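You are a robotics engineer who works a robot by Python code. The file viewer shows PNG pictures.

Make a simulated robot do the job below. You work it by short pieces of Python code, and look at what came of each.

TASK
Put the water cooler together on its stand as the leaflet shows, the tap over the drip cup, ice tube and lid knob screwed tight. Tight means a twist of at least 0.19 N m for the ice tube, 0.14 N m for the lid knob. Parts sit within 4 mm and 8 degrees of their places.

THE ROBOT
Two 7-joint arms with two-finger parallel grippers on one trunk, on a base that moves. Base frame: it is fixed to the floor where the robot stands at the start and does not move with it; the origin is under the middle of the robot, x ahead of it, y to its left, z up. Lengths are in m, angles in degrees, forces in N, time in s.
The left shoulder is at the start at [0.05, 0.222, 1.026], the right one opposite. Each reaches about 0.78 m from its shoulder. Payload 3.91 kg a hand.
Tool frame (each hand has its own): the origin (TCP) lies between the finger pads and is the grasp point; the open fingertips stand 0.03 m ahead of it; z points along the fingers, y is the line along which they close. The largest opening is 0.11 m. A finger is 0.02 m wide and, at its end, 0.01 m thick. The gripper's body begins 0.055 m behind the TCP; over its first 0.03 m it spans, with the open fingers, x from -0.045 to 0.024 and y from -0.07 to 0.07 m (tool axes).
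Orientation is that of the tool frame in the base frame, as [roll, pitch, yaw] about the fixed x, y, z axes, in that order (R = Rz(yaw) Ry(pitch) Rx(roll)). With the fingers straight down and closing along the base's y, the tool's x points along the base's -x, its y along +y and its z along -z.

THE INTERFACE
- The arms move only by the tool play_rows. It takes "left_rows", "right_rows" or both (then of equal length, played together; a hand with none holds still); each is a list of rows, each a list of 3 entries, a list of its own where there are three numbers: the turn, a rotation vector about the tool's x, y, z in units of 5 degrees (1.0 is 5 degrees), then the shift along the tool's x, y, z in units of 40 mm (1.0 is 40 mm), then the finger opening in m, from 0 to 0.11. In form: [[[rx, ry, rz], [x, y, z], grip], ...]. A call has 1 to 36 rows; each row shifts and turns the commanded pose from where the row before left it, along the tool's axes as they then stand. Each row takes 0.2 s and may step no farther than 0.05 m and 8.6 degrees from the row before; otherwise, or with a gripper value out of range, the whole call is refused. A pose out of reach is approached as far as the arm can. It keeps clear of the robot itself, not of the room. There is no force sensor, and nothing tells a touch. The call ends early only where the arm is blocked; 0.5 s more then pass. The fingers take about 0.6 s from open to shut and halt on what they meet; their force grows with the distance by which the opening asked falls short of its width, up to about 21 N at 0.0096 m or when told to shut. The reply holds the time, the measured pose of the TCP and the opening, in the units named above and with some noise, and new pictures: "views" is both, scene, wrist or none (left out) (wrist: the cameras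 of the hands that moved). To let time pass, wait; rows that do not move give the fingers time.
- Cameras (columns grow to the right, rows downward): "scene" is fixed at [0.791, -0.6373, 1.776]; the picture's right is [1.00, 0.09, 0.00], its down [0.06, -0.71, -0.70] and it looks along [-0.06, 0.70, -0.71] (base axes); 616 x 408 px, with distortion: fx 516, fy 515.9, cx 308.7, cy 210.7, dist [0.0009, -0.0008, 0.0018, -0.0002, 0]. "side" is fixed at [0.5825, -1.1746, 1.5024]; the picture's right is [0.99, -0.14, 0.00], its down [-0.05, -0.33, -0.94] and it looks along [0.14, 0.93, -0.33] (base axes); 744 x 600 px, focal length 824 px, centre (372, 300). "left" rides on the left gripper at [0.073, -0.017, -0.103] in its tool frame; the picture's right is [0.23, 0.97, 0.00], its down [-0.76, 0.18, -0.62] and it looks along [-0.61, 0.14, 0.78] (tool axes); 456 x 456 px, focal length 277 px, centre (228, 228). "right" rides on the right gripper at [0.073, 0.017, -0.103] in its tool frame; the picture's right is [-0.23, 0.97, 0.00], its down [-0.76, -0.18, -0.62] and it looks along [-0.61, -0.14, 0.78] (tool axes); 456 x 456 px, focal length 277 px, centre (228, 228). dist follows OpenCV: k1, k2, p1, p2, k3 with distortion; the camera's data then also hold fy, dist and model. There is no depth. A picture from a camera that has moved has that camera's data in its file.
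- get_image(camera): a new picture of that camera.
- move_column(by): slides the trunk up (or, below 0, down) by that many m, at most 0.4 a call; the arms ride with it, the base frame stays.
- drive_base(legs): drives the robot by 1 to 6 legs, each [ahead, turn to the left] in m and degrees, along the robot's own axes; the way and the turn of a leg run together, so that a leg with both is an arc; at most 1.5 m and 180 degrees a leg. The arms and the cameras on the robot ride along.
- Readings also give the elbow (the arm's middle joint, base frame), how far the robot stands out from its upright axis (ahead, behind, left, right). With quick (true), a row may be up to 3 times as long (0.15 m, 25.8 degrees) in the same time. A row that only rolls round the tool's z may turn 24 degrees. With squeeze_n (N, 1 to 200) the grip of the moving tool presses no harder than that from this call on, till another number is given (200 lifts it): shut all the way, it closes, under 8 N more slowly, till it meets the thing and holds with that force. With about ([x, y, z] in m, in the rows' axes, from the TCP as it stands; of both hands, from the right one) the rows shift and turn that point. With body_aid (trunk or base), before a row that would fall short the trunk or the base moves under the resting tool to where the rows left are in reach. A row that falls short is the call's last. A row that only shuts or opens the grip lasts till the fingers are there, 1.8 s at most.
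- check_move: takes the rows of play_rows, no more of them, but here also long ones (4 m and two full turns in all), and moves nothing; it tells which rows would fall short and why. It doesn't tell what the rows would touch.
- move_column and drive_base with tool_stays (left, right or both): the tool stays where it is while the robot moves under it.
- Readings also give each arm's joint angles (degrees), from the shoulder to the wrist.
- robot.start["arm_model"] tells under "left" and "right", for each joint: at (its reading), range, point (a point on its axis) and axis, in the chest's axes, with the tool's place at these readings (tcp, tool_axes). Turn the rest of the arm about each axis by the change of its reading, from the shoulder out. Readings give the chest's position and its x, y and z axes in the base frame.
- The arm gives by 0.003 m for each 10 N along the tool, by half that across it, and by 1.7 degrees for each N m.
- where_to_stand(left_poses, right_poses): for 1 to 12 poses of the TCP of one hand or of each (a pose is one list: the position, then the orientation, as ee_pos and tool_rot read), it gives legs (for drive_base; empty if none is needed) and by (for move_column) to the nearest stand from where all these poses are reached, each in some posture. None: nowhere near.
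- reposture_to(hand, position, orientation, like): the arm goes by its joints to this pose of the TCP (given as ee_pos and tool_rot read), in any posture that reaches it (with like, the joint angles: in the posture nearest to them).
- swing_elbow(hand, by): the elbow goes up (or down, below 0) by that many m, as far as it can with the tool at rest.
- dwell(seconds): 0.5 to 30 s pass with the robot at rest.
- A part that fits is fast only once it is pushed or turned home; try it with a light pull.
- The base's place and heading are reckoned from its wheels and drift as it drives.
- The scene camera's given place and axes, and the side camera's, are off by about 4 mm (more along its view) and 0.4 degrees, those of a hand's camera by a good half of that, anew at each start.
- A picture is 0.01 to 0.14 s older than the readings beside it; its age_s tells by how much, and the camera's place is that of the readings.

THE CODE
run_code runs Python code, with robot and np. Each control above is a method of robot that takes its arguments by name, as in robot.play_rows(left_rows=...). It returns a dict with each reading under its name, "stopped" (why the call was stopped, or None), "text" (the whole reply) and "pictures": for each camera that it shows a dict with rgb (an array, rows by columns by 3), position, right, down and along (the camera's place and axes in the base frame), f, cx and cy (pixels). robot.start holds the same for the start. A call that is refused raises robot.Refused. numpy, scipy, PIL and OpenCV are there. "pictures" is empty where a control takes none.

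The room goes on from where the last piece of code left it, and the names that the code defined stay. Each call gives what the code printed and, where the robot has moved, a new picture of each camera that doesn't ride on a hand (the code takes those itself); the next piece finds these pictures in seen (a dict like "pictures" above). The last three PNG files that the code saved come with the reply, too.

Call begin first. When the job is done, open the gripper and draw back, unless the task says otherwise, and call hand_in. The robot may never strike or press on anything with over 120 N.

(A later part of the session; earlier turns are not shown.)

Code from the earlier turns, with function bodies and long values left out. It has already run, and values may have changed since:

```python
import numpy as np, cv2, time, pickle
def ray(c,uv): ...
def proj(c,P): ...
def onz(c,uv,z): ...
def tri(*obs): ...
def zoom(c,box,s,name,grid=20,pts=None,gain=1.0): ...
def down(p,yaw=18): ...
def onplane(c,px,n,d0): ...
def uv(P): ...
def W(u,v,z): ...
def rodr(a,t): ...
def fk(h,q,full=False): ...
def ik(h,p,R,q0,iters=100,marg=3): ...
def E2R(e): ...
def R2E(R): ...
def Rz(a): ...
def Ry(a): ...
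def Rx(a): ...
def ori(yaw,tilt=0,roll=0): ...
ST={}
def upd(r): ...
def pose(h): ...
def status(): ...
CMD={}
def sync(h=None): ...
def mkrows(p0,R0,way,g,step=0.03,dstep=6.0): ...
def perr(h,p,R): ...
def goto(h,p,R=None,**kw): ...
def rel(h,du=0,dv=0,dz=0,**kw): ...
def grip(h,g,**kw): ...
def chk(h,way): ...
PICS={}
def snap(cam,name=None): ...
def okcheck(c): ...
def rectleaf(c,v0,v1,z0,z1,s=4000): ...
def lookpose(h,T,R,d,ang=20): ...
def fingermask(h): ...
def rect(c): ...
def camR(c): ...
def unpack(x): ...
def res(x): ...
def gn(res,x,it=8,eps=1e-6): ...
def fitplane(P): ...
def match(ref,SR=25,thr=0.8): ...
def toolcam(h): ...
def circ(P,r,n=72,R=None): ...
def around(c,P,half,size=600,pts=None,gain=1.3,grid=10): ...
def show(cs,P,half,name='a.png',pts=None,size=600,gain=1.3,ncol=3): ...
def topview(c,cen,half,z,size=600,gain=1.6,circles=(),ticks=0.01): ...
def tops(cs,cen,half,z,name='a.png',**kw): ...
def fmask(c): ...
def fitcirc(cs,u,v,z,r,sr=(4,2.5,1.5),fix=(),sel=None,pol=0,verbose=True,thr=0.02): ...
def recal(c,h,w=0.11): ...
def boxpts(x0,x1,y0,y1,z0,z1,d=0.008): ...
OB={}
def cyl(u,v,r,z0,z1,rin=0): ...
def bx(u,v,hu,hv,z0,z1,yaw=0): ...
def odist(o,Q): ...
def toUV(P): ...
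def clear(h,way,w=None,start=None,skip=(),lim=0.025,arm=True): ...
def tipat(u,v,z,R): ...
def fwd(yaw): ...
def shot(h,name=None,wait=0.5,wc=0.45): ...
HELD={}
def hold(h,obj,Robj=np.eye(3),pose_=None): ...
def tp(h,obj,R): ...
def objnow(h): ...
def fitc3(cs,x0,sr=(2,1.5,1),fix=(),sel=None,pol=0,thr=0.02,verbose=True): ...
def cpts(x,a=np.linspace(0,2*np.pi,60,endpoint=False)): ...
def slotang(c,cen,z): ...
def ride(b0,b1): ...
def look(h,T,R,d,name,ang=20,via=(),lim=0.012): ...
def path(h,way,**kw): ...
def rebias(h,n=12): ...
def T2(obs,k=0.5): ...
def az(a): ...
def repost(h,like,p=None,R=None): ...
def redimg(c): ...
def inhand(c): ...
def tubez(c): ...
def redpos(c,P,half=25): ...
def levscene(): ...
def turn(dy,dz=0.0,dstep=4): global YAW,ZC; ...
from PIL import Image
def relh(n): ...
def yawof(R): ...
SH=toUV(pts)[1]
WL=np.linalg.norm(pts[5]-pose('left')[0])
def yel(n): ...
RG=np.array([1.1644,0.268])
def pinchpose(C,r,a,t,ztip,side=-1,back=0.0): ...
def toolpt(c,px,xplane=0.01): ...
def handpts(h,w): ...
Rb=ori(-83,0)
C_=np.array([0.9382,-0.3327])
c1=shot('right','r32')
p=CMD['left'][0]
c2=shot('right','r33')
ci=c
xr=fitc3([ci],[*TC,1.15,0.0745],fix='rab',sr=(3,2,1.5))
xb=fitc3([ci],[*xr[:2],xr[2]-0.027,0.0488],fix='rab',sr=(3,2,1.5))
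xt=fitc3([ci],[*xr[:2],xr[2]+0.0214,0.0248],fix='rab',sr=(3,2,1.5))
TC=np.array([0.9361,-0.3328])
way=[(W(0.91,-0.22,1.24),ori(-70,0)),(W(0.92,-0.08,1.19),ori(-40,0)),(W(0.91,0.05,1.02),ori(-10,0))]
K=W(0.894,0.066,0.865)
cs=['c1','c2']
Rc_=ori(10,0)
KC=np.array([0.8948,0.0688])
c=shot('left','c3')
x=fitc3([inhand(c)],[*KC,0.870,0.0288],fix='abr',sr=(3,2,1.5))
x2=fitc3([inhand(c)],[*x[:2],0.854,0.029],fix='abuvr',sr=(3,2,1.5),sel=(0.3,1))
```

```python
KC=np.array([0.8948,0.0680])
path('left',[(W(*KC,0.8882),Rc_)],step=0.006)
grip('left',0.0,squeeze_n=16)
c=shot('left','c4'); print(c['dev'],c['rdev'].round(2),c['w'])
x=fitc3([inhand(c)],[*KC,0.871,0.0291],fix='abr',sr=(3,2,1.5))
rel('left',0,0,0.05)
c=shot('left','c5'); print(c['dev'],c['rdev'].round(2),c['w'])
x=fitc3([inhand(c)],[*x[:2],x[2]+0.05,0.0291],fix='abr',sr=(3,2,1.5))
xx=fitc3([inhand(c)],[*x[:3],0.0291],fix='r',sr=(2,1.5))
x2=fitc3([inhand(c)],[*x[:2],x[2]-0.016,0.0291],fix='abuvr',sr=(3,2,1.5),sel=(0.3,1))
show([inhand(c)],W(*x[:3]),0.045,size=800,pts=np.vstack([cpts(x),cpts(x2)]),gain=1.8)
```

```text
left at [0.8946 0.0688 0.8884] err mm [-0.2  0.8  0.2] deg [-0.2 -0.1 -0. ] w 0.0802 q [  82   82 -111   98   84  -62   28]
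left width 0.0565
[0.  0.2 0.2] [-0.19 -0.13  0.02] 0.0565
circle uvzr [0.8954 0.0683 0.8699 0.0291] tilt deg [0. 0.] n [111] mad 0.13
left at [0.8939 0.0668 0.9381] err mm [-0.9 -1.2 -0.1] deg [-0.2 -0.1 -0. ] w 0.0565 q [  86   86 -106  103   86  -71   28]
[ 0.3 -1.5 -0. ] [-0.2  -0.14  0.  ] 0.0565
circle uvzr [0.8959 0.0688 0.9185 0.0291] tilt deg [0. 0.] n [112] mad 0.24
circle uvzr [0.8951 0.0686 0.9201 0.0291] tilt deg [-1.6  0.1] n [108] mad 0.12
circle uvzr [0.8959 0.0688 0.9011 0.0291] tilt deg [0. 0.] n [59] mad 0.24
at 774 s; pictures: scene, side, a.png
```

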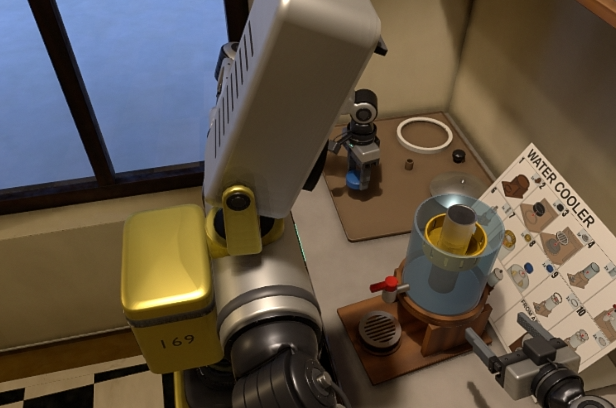

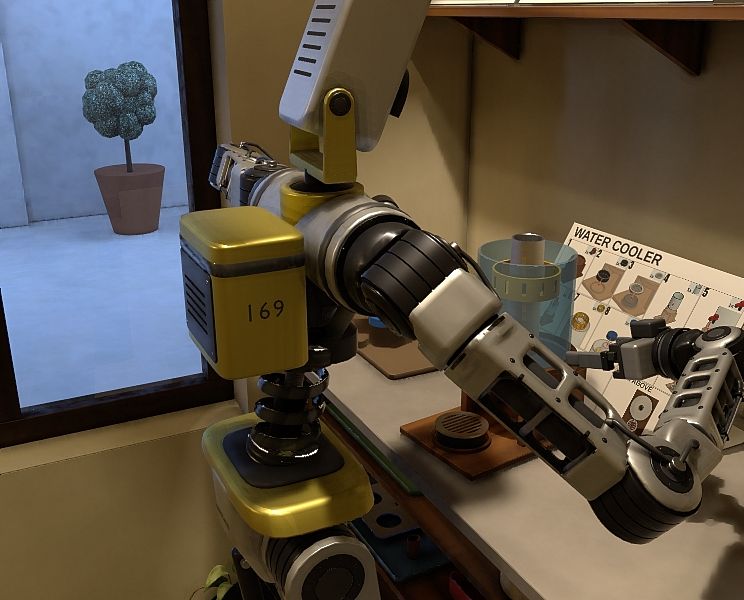

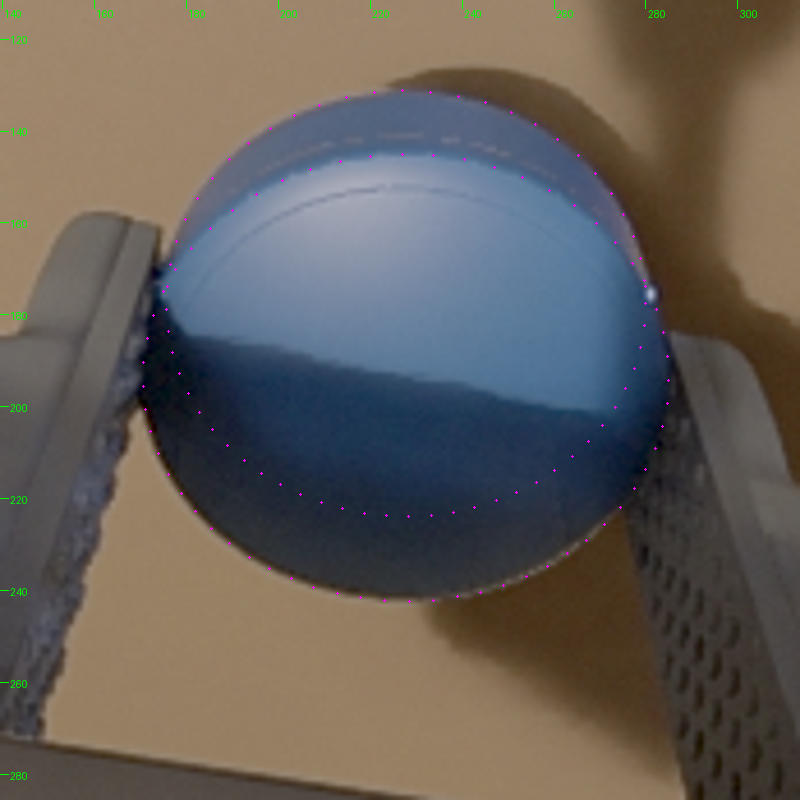

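```python
hold('left',W(0.8953,0.0682,0.904)); print(HELD['left'][0]); del OB['cap']
look('right',W(*TC,1.165),ori(95,66),0.26,'r34',ang=22)
way=[tp('left',W(0.91,0.03,1.05),ori(-10,0)),tp('left',W(0.93,-0.08,1.17),ori(-40,0)),tp('left',W(0.935,-0.22,1.205),ori(-70,0)),tp('left',W(*TC,1.205),Rb),tp('left',W(*TC,1.185),Rb)]
clear('left',way); path('left',way)
c=shot('left','c6'); print(c['dev'],c['rdev'].round(2))
ci=inhand(c)
xr=fitc3([ci],[*TC,1.149,0.0745],fix='rab',sr=(4,2,1.5))
xk=fitc3([ci],[*TC,1.201,0.0291],fix='r',sr=(3,2,1.5))
cr=shot('right','r35')
show([ci],W(*TC,1.18),0.09,size=800,pts=np.vstack([cpts(xr),cpts([*xr[:2],xr[2]+0.0214,0.0248]),cpts(xk)]),name='b.png')
show([cr],W(*TC,1.178),0.05,size=800)
```

```text
[-0.0005  0.0001  0.0342]
clear mm: {}
right at [ 0.9664 -0.4661  1.1973] err mm [ 1.5  0.8 -1.6] deg [-0.2  0.2  0. ] w 0.0897 q [ 59  42 -39 103 118 -74 -42]
clear mm: {'tube-fing': 18}
left at [ 0.937  -0.3319  1.2179] err mm [ 1.1  0.4 -1.3] deg [0.2 0.3 0. ] w 0.0565 q [ 115   24  -88   95  115 -100   -8]
[ 1.1  0.7 -1.9] [0.13 0.32 0.01]
circle uvzr [ 0.9357 -0.3329  1.149   0.0745] tilt deg [0. 0.] n [89] mad 0.47
circle uvzr [ 0.9364 -0.3335  1.1991  0.0291] tilt deg [ 0.1 -0.7] n [107] mad 0.12
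at 782 s; pictures: scene, side, b.png, a.png
```

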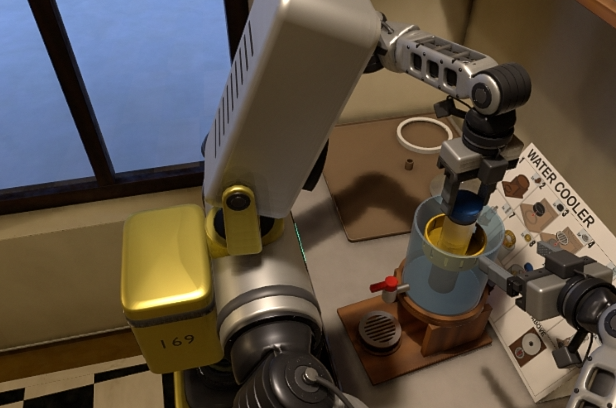

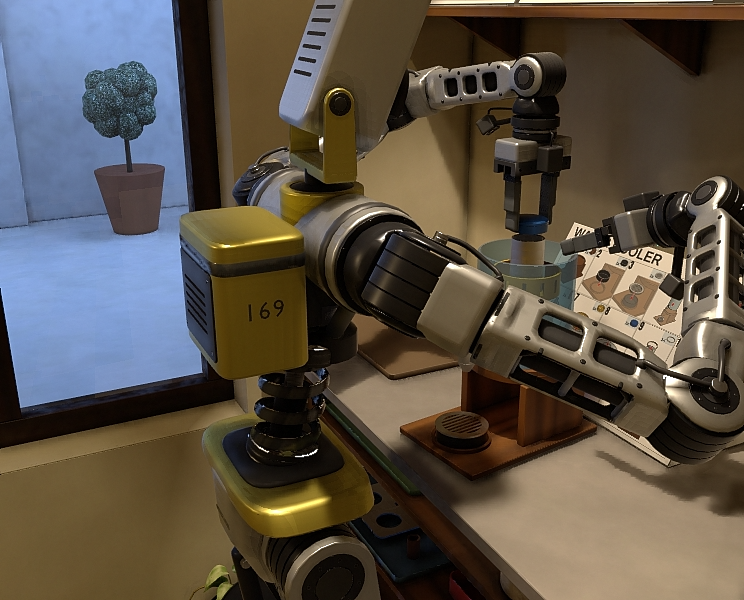

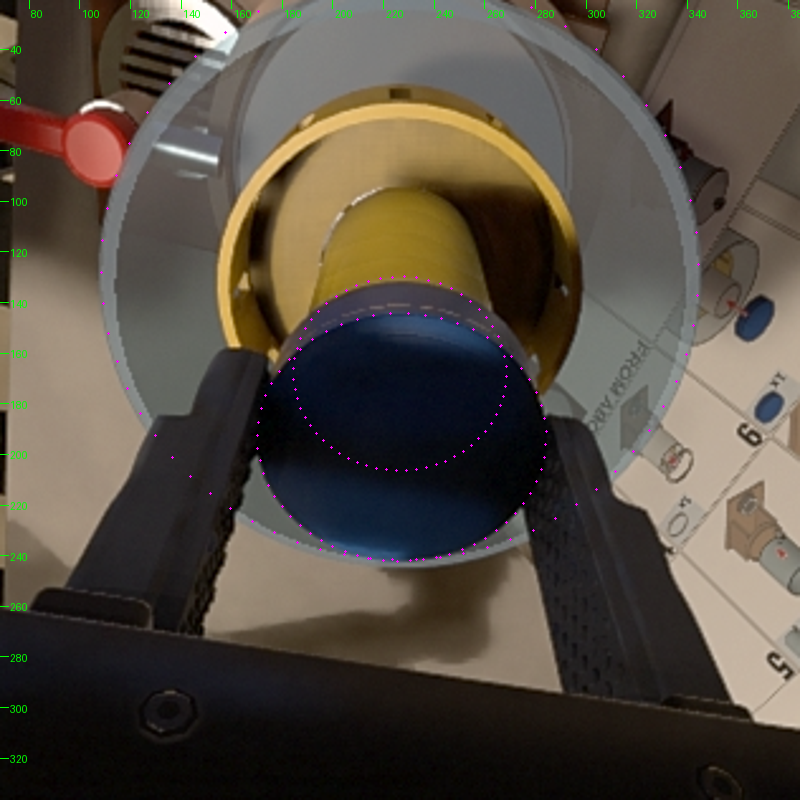

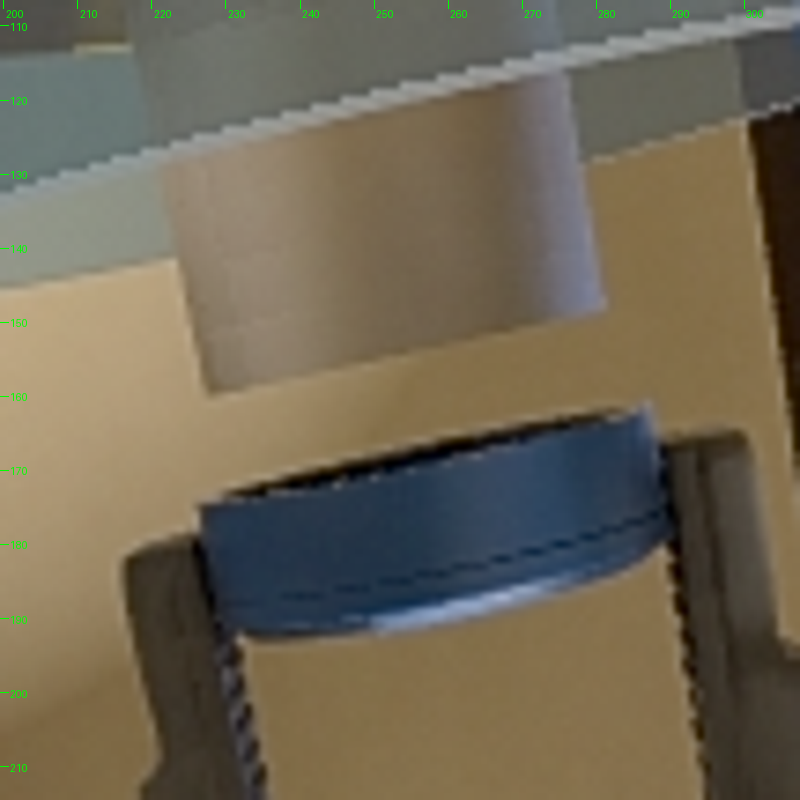

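```python
for z0 in (1.149,1.152):
    xr=fitc3([ci],[*TC,z0,0.0745],fix='rab',sr=(3,2,1.5))
xi_=fitc3([ci],[*xr[:3],0.071],fix='ab',sr=(2,1.5))
xb=fitc3([ci],[*xr[:2],xr[2]-0.0275,0.0518],fix='rab',sr=(2,1.5))
xb2=fitc3([ci],[*xr[:2],xr[2]-0.0275,0.0488],fix='rab',sr=(2,1.5))
xk=fitc3([ci],[*TC,1.201,0.0291],fix='rab',sr=(3,2,1.5))
show([ci],W(*TC,1.18),0.09,size=900,pts=np.vstack([cpts(xr),cpts(xb),cpts(xk)]),name='b.png')
print(objnow('left'))
```

```text
circle uvzr [ 0.9357 -0.3328  1.149   0.0745] tilt deg [0. 0.] n [92] mad 0.5
circle uvzr [ 0.936  -0.3336  1.1517  0.0745] tilt deg [0. 0.] n [119] mad 0.13
circle uvzr [ 1.3358 -1.448  -1.3905  1.1444] tilt deg [0. 0.] n [123] mad 0.15
circle uvzr [ 0.9361 -0.3342  1.1235  0.0518] tilt deg [0. 0.] n [127] mad 0.22
circle uvzr [ 0.9365 -0.3344  1.1241  0.0488] tilt deg [0. 0.] n [126] mad 0.26
circle uvzr [ 0.9363 -0.3333  1.1996  0.0291] tilt deg [0. 0.] n [107] mad 0.14
[ 0.9361 -0.3328  1.185 ]
at 782 s; pictures: b.png
```

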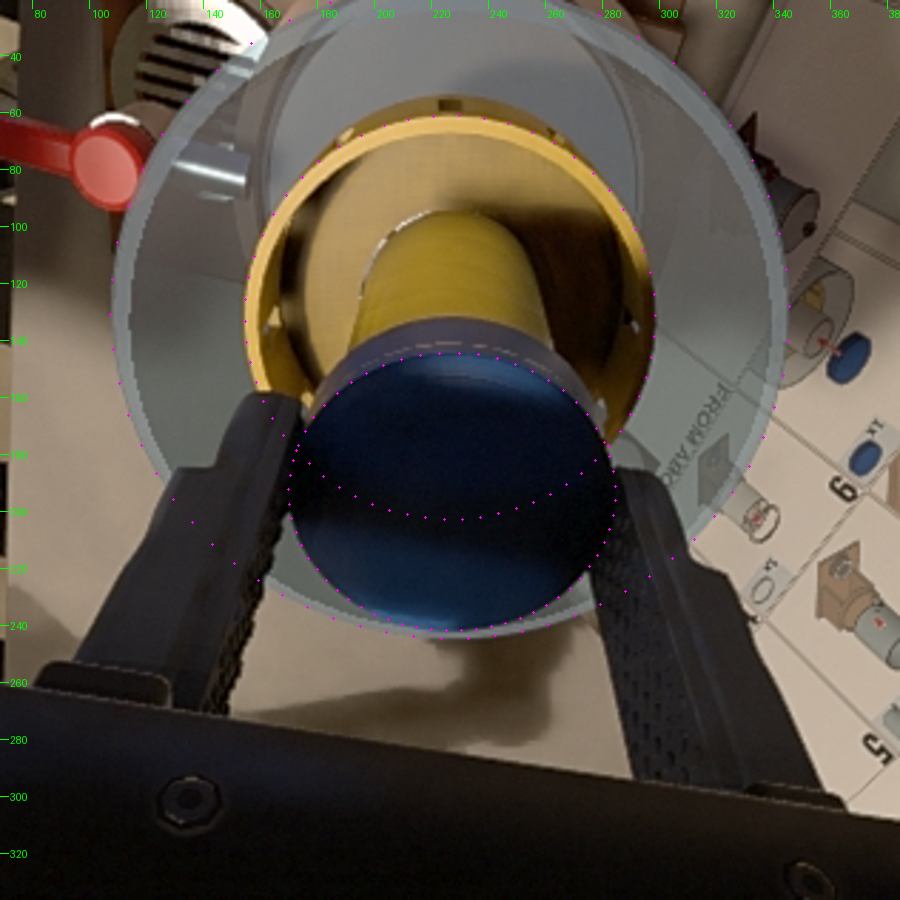

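```python
C_=np.array([0.9358,-0.3331])
outr=[]
for z in (1.176,1.170,1.165,1.161):
    path('left',[tp('left',W(*C_,z),Rb)],step=0.003,verbose=False)
    c=shot('left','c7'); ci=inhand(c); print(z,c['dev'],c['rdev'].round(2))
    xr=fitc3([ci],[*TC,1.1515,0.0745],fix='rab',sr=(2,1.5)); xk=fitc3([ci],[*C_,z+0.0146,0.0291],fix='rab',sr=(3,2,1.5))
    outr.append(shot('right','r35'))
    if c['dev'][2]>2.5: break
show(outr,W(*TC,1.17),0.05,size=600,ncol=2)
```

```text
1.176 [ 0.2  1.2 -1. ] [ 0.14  0.29 -0.  ]
circle uvzr [ 0.9359 -0.3333  1.151   0.0745] tilt deg [0. 0.] n [116] mad 0.15
circle uvzr [ 0.936  -0.3335  1.1907  0.0291] tilt deg [0. 0.] n [103] mad 0.13
1.17 [ 1.6  0.6 -1.3] [0.09 0.39 0.03]
circle uvzr [ 0.9352 -0.3328  1.1507  0.0745] tilt deg [0. 0.] n [118] mad 0.14
circle uvzr [ 0.936  -0.3336  1.1846  0.0291] tilt deg [0. 0.] n [105] mad 0.13
1.165 [-0.   0.6 -0.5] [0.15 0.3  0.02]
circle uvzr [ 0.9361 -0.3331  1.1502  0.0745] tilt deg [0. 0.] n [119] mad 0.14
circle uvzr [ 0.936  -0.3335  1.1796  0.0291] tilt deg [0. 0.] n [106] mad 0.13
1.161 [ 0.1  0.7 -0.7] [0.15 0.29 0.01]
circle uvzr [ 0.936  -0.3328  1.1511  0.0745] tilt deg [0. 0.] n [112] mad 0.14
circle uvzr [ 0.936  -0.3335  1.1757  0.0291] tilt deg [0. 0.] n [106] mad 0.13
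at 790 s; pictures: scene, side, a.png
```

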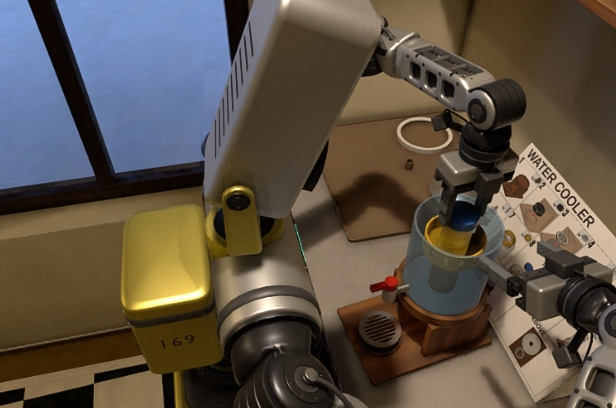

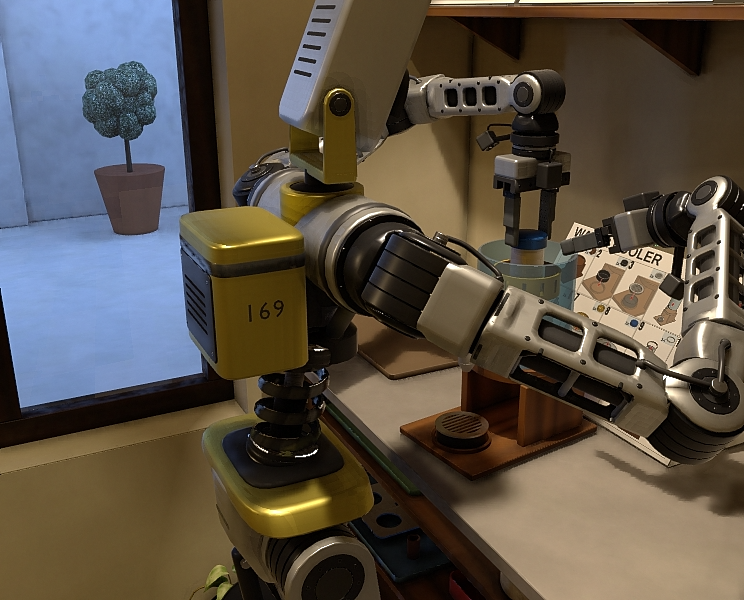

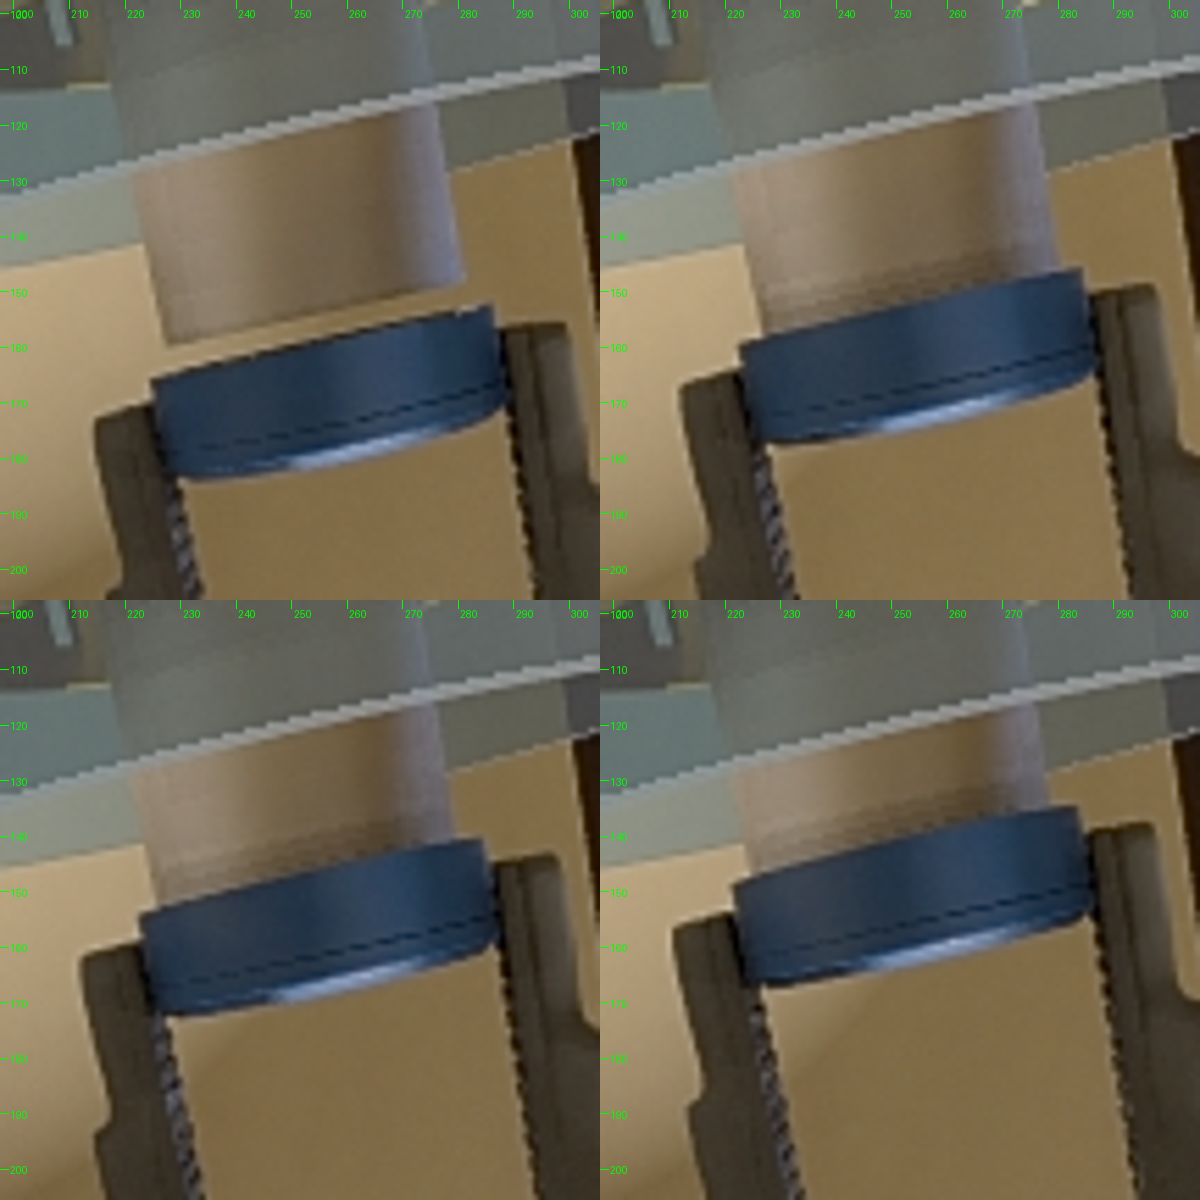

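```python
outr=[]
for z in (1.1595,1.158,1.1565,1.155):
    path('left',[tp('left',W(*C_,z),Rb)],step=0.003,verbose=False)
    c=shot('left','c7'); ci=inhand(c); print(z,c['dev'],c['rdev'].round(2))
    xr=fitc3([ci],[*TC,xr[2],0.0745],fix='rab',sr=(3,2,1.5),verbose=False); xk=fitc3([ci],[*C_,z+0.0146,0.0291],fix='rab',sr=(3,2,1.5),verbose=False)
    print('  cap top over rim',((xk-xr)[:3]*1000).round(2),'rim',xr[2].round(4))
    outr.append(shot('right','r35'))
    if c['dev'][2]>3.5: break
show(outr,W(*TC,1.17),0.05,size=600,ncol=2)
```

```text
1.1595 [-0.  -0.5 -0.2] [ 0.03  0.24 -0.01]
  cap top over rim [-0.04 -0.96 23.95] rim 1.1502
1.158 [-0.  -0.5  1.3] [-0.01  0.21 -0.01]
  cap top over rim [-0.05 -1.05 23.94] rim 1.1487
1.1565 [-0.1 -0.5  2.8] [-0.01  0.2   0.05]
  cap top over rim [-0.05 -1.07 23.95] rim 1.1472
1.155 [-0.1 -0.5  4.3] [0.02 0.15 0.05]
  cap top over rim [-0.07 -1.09 23.95] rim 1.1457
at 795 s; pictures: scene, side, a.png
```

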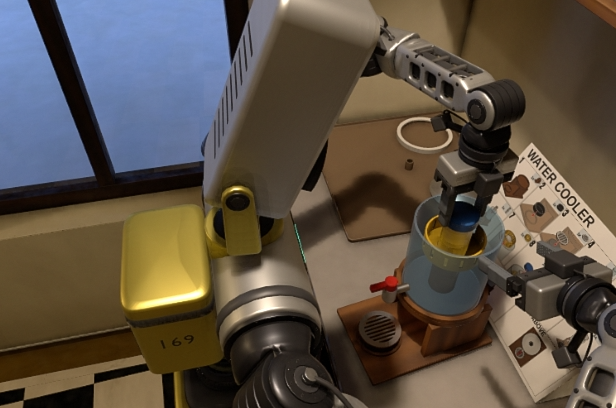

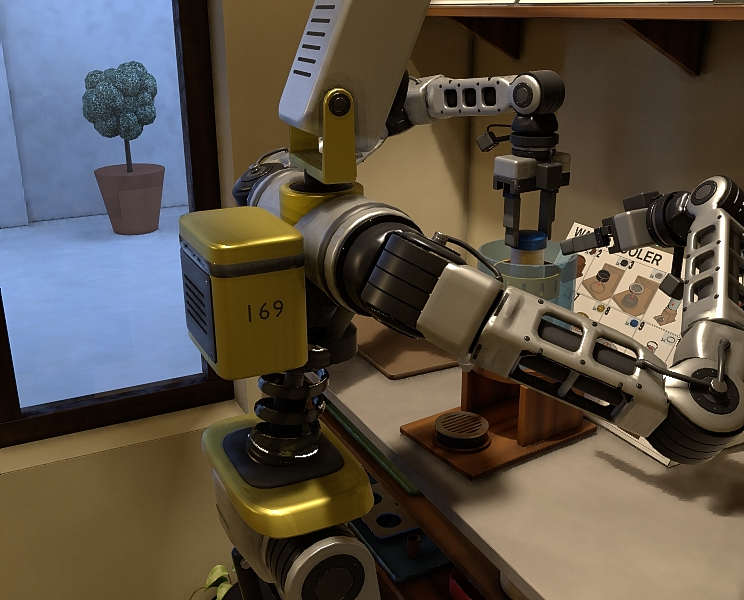

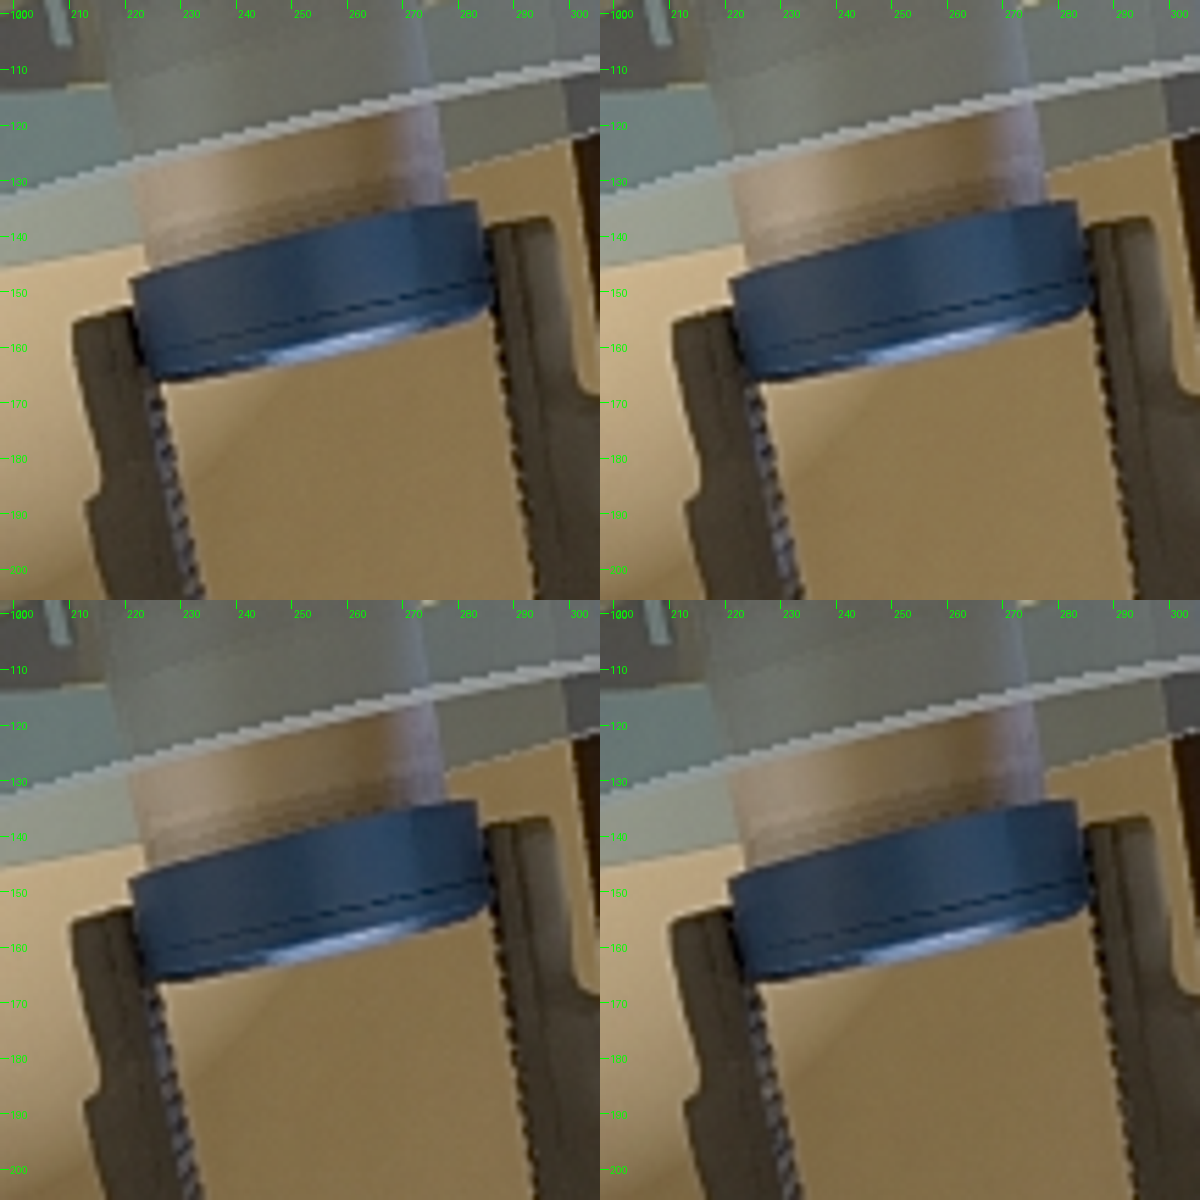

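```python
path('left',[tp('left',W(*C_,1.160),Rb)],step=0.003,verbose=False)
grip('left',0.08)
rel('left',0,0,0.05)
c=shot('left','c8'); cr=shot('right','r36')
xr=fitc3([c],[*TC,1.150,0.0745],fix='rab',sr=(3,2,1.5)); xk=fitc3([c],[*xr[:2],xr[2]+0.024,0.0291],fix='r',sr=(3,2,1.5))
show([cr,c],W(*TC,1.17),0.06,size=700)
OB['tube']=cyl(*TC,0.025,0.99,1.171,0); OB['bcap']=cyl(*TC,0.029,1.159,1.1745,0); OB['tank']=cyl(*TC,0.075,0.979,1.15,0.0708)
```

```text
left width 0.08
left at [ 0.9366 -0.3347  1.2422] err mm [ 1.  -2.1 -2. ] deg [0.2 0.3 0. ] w 0.08 q [ 118   22  -87   92  117 -102   -9]
circle uvzr [ 0.9353 -0.3313  1.1502  0.0745] tilt deg [0. 0.] n [133] mad 0.15
circle uvzr [ 0.9353 -0.3325  1.1731  0.0291] tilt deg [-0.2 -0.4] n [158] mad 0.12
at 799 s; pictures: scene, side, a.png
```

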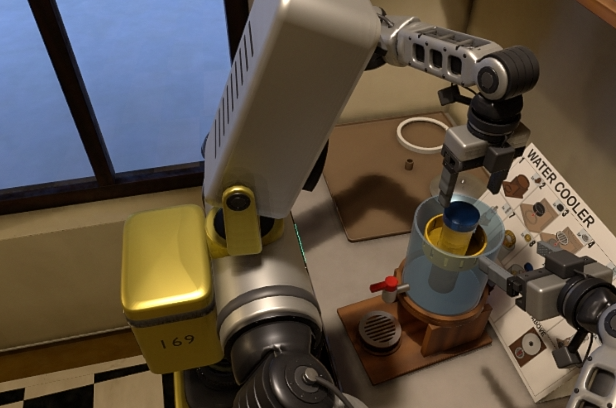

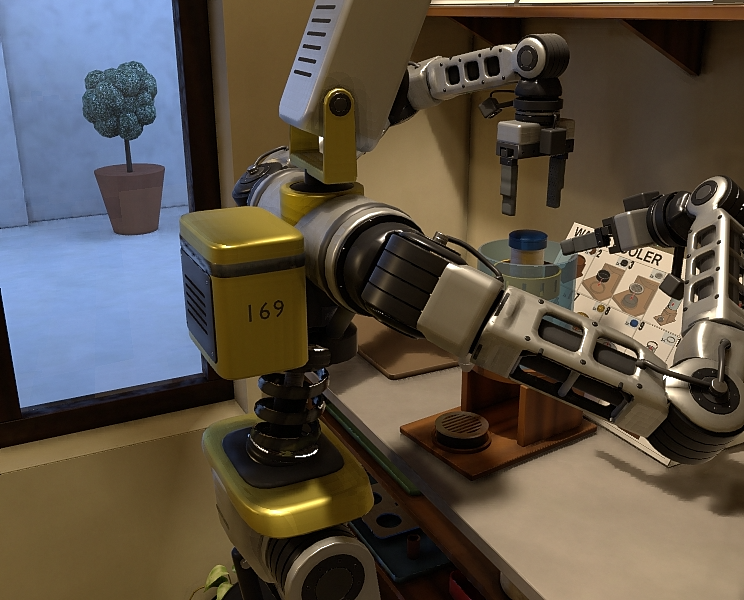

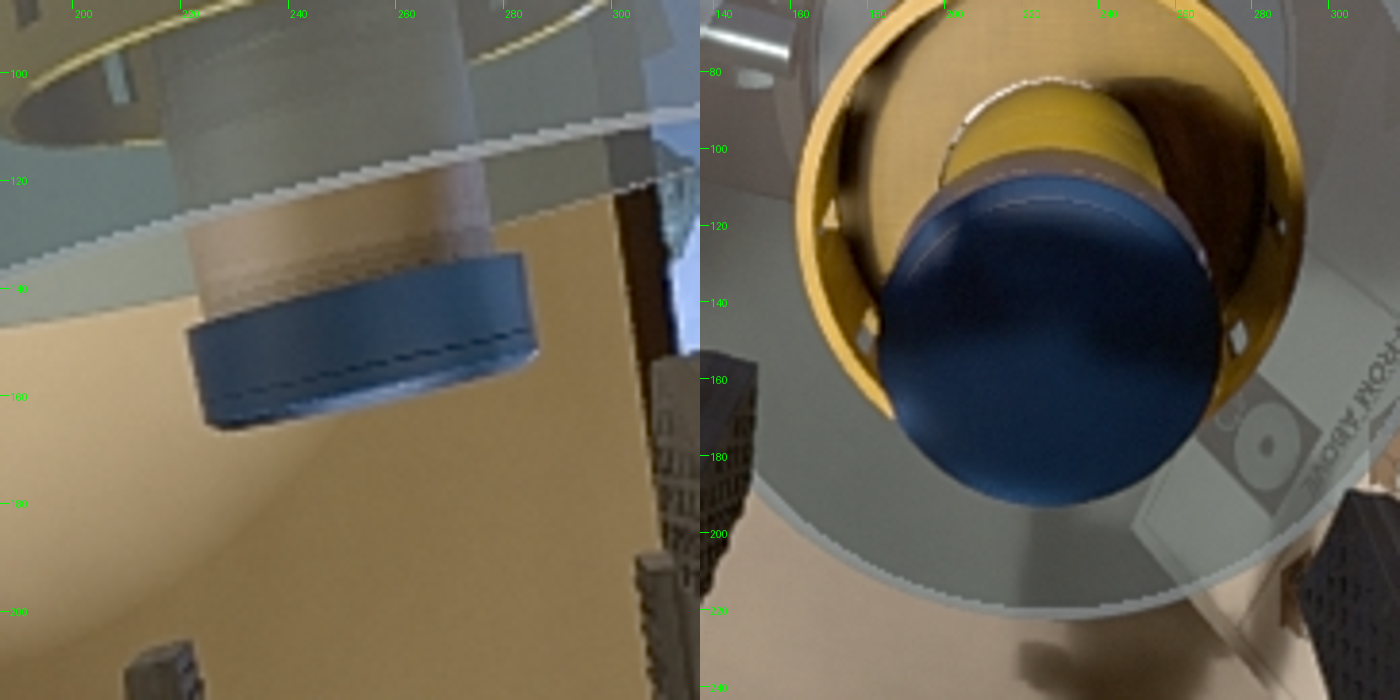

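```python
grip('left',0.034)
way=[(W(0.935,-0.22,1.24),ori(-70,0)),(W(0.94,-0.08,1.19),ori(-40,0)),(W(0.98,0.10,1.05),ori(-10,10))]
clear('left',way); path('left',way)
r=upd(robot.move_column(by=-0.125,tool_stays='both')); print(r['stopped']); status()
SHZ=ST['chest position'][2]
for a in (-5,0,8):
  for t in (40,45):
    p,R=pinchpose(RG,0.0748,a,t,0.8565+0.01*np.sin(np.radians(t)),-1,0.01*np.cos(np.radians(t)))
    w=uv(p)-WL*uv(R[:,2])-np.r_[SH[:2],SHZ]; print(a,t,uv(p).round(4),'wrist',np.linalg.norm(w).round(3))
    clear('left',[(p,R)],0.03,start=(p+W(0,0,0.04),R))
```

```text
left width 0.0339
clear mm: {}
left at [0.9813 0.1001 1.0495] err mm [ 1.3  0.1 -0.5] deg [ 0.3  0.2 -0.3] w 0.0339 q [  99   80 -100   88   92  -79   -2]
None
t 806.8 base uv [ 0.5384 -0.3889] hd -0.2 chest z 1.1089 out [0.494, 0.293, 0.56, 0.465]
left uvz [0.9815 0.0997 1.0493] z [ 0.17  -0.024 -0.985] y [0.179 0.984 0.007] w 0.0339 q [115.1, 75.8, -96.7, 82.3, 94.1, -98.4, -3.2] elb [0.678 0.12  1.145]
right uvz [ 0.9669 -0.4662  1.1976] z [-0.079  0.909 -0.408] y [-0.996 -0.085  0.003] w 0.0897 q [78.1, 36.7, -37.6, 93.9, 122.7, -81.3, -31.1] elb [ 0.829 -0.782  1.073]
-5 40 [1.1463 0.1945 0.8859] wrist 0.576
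clear mm: {'tray-fing': 4, 'counter-fing': 8, 'ring-fing': 8}
-5 45 [1.1438 0.1947 0.8848] wrist 0.568
clear mm: {'tray-fing': 4, 'counter-fing': 8, 'ring-fing': 8, 'tray-cam': 18, 'counter-cam': 22}
0 40 [1.1528 0.1932 0.8859] wrist 0.573
clear mm: {'tray-fing': 4, 'counter-fing': 8, 'ring-fing': 8, 'knob-fing': 22}
0 45 [1.1503 0.1932 0.8848] wrist 0.564
clear mm: {'tray-fing': 4, 'counter-fing': 8, 'ring-fing': 8, 'tray-cam': 18, 'counter-cam': 22, 'knob-fing': 23}
8 40 [1.1633 0.1923 0.8859] wrist 0.572
clear mm: {'tray-fing': 4, 'counter-fing': 8, 'ring-fing': 8, 'knob-fing': 16, 'holder-cam': 22}
8 45 [1.1608 0.192  0.8848] wrist 0.561
clear mm: {'tray-fing': 4, 'counter-fing': 8, 'ring-fing': 8, 'holder-cam': 16, 'knob-fing': 17, 'tray-cam': 18, 'counter-cam': 22}
at 807 s; pictures: scene, side
```

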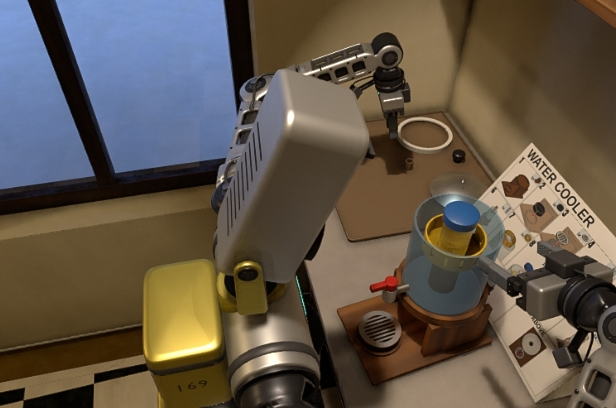

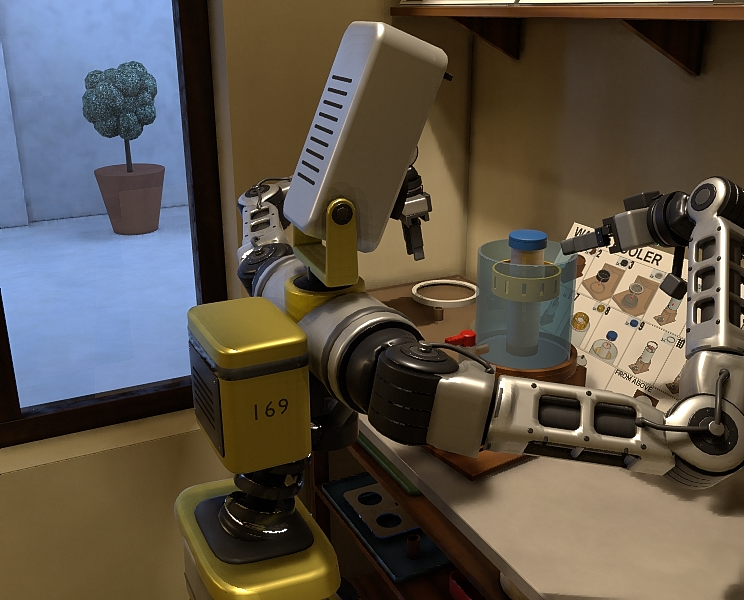

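```python
rebias('left',10)
look('left',W(1.19,0.17,0.87),ori(15,22),0.25,'g1',ang=26)
look('left',W(1.18,0.08,0.87),ori(-20,25),0.24,'g2',ang=26)
look('left',W(1.18,0.08,0.87),ori(45,25),0.24,'g3',ang=26)
ims=[np.array(Image.fromarray((255*(PICS[n]['rgb']/255.)**0.75).astype(np.uint8)[:290]).rotate(180).resize((912,580),Image.LANCZOS)) for n in ('g1','g2','g3')]
Image.fromarray(np.vstack([np.hstack(ims[:2]),np.hstack([ims[2],ims[2]*0])])).save('a.png')
```

```text
rebias left 10 [ 0.53 -0.45  1.17  0.1   0.22 -0.01] sd [0.53 0.7  2.29 0.09 0.06 0.12]
clear mm: {}
left at [1.1089 0.1673 0.9673] err mm [ 0.1  1.5 -1.8] deg [-0.2 -0.  -0.4] w 0.0339 q [ 100   59 -101   49   94  -70    5]
clear mm: {}
left at [1.1142 0.1236 0.9561] err mm [ 0.6  1.3 -2.4] deg [-0.2 -0.4  0. ] w 0.0339 q [ 94  60 -93  50 104 -70 -32]
clear mm: {}
left at [1.1146 0.0381 0.9578] err mm [ 0.9  0.4 -0.7] deg [ 0.  -0.2  0. ] w 0.0339 q [ 101   54 -104   75   74  -76   69]
at 814 s; pictures: scene, side, a.png
```

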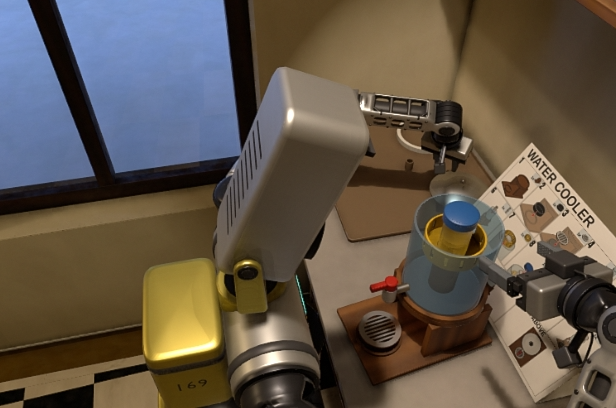

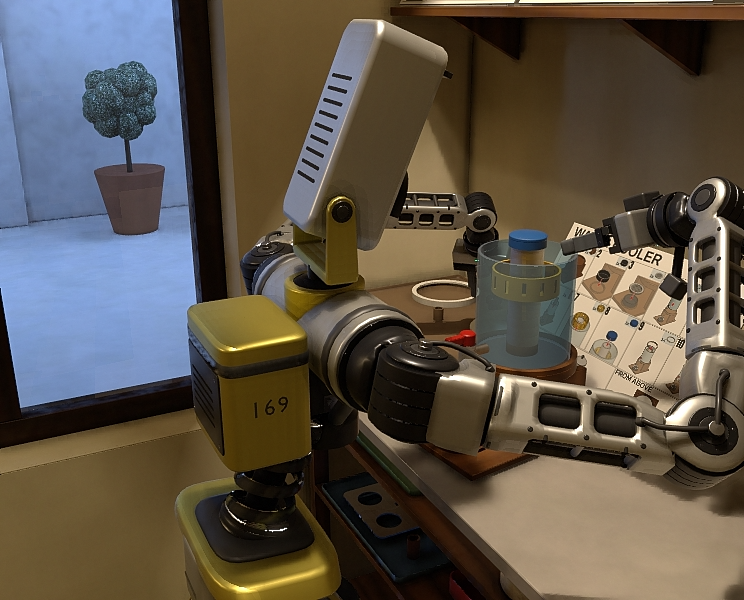

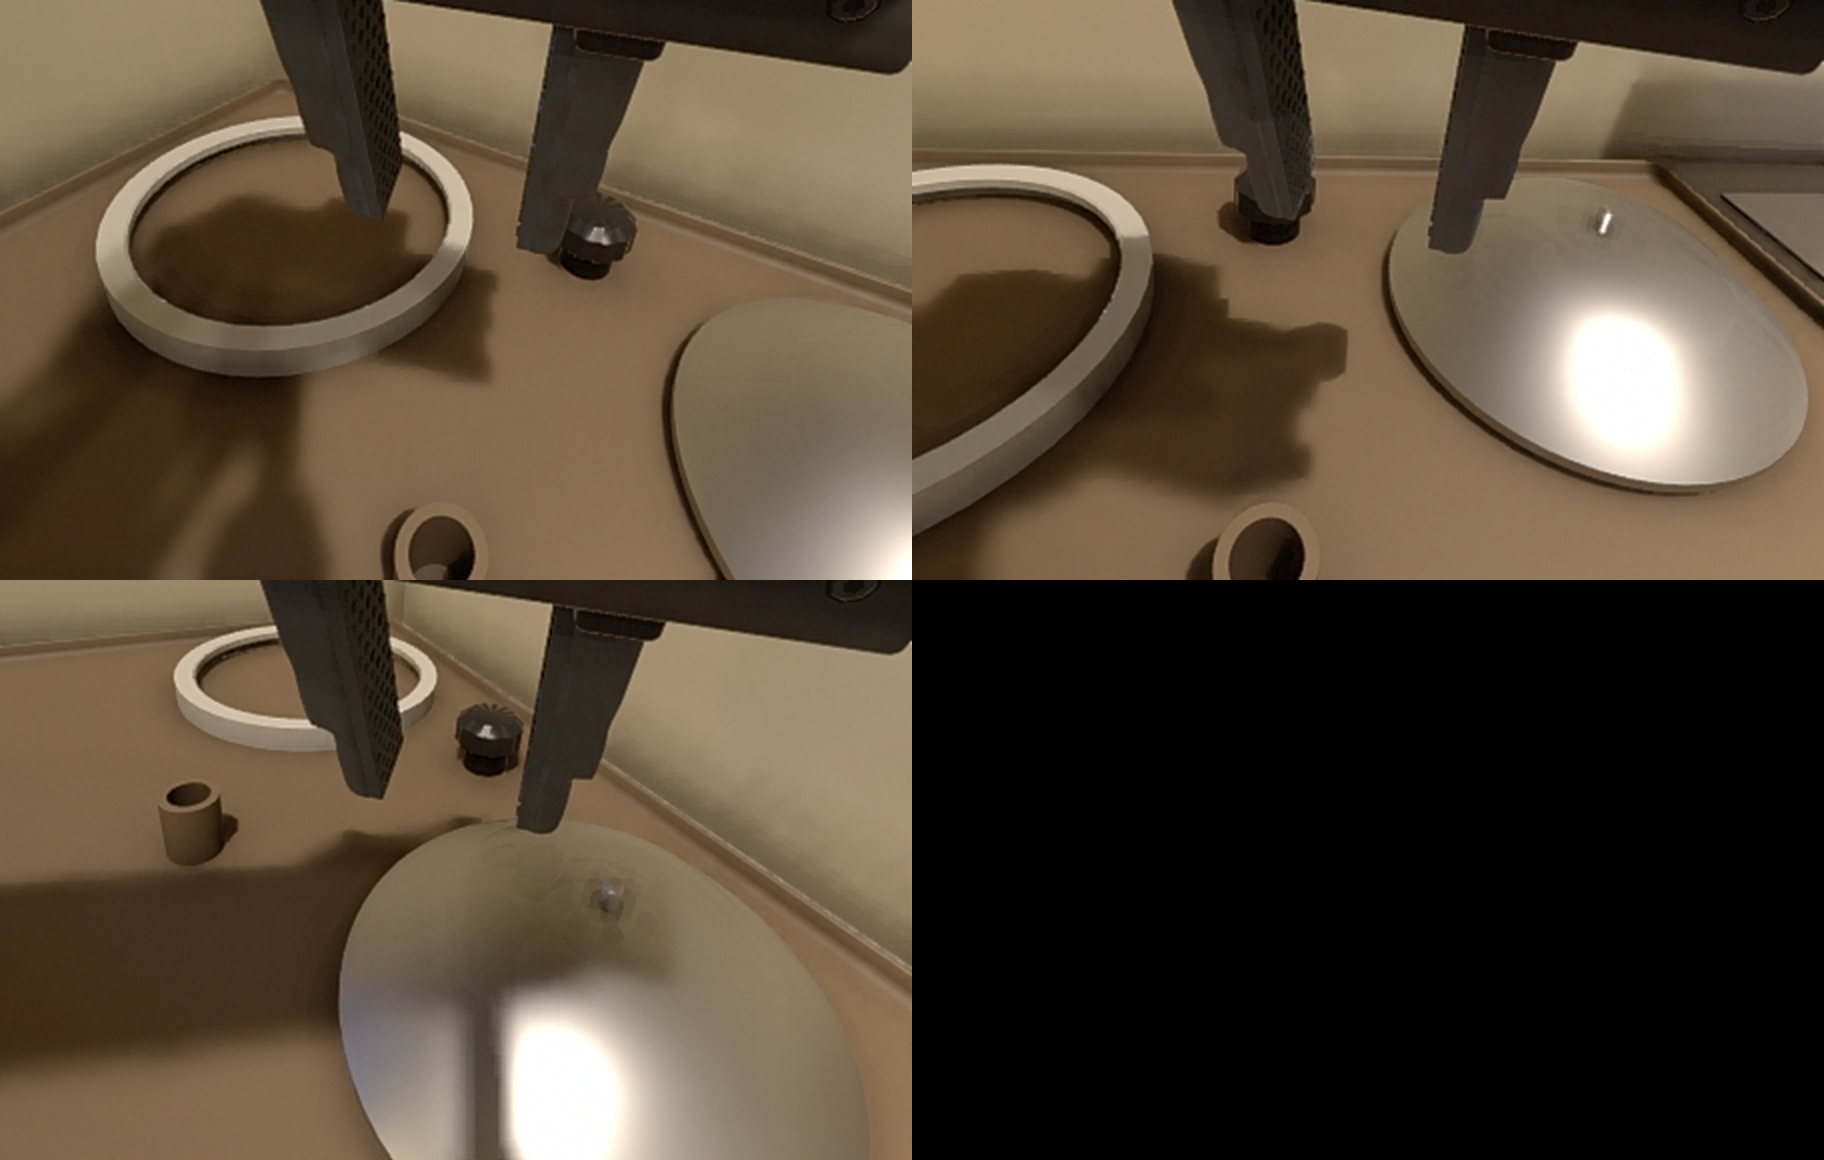

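```python
xo=fitc3(['g1','g3'],[*RG,0.868,0.0803],fix='abr',sr=(3,2,1.5))
t=43; a=0
def ringpose(C,dz=0): return pinchpose(C,0.0745,a,t,0.8565+dz+0.01*np.sin(np.radians(t)),-1,0.01*np.cos(np.radians(t)))
pg,Rg=ringpose(RG)
way=[(pg+W(-0.03,-0.02,0.07),Rg),(pg+W(-0.002,0,0.025),Rg)]
clear('left',way); path('left',way)
c=shot('left','g4'); print(c['dev'],c['rdev'].round(2)); ci=inhand(c)
xo=fitc3([ci],[*RG,0.868-c['dev'][2]/1000,0.0803],fix='abr',sr=(3,2,1.5)); xi=fitc3([ci],[*xo[:3],0.0693],fix='abr',sr=(3,2,1.5))
show([ci],W(*RG,0.868)+W(0,-0.04,0),0.11,size=1000,pts=np.vstack([cpts(xo),cpts(xi)]))
```

```text
circle uvzr [1.1652 0.2666 0.8694 0.0803] tilt deg [0. 0.] n [132, 90] mad 0.24
clear mm: {'ring-fing': 18, 'knob-fing': 24}
left at [1.1506 0.192  0.9076] err mm [ 1.4 -1.5 -2.7] deg [-0.1 -0.4 -0.2] w 0.0339 q [ 81  60 -88  40 112 -42 -29]
[ 1.3 -0.8 -2.7] [-0.07 -0.34 -0.17]
circle uvzr [1.164  0.2686 0.8701 0.0803] tilt deg [0. 0.] n [87] mad 0.13
circle uvzr [1.1648 0.2686 0.8688 0.0693] tilt deg [0. 0.] n [92] mad 0.25
at 817 s; pictures: scene, side, a.png
```

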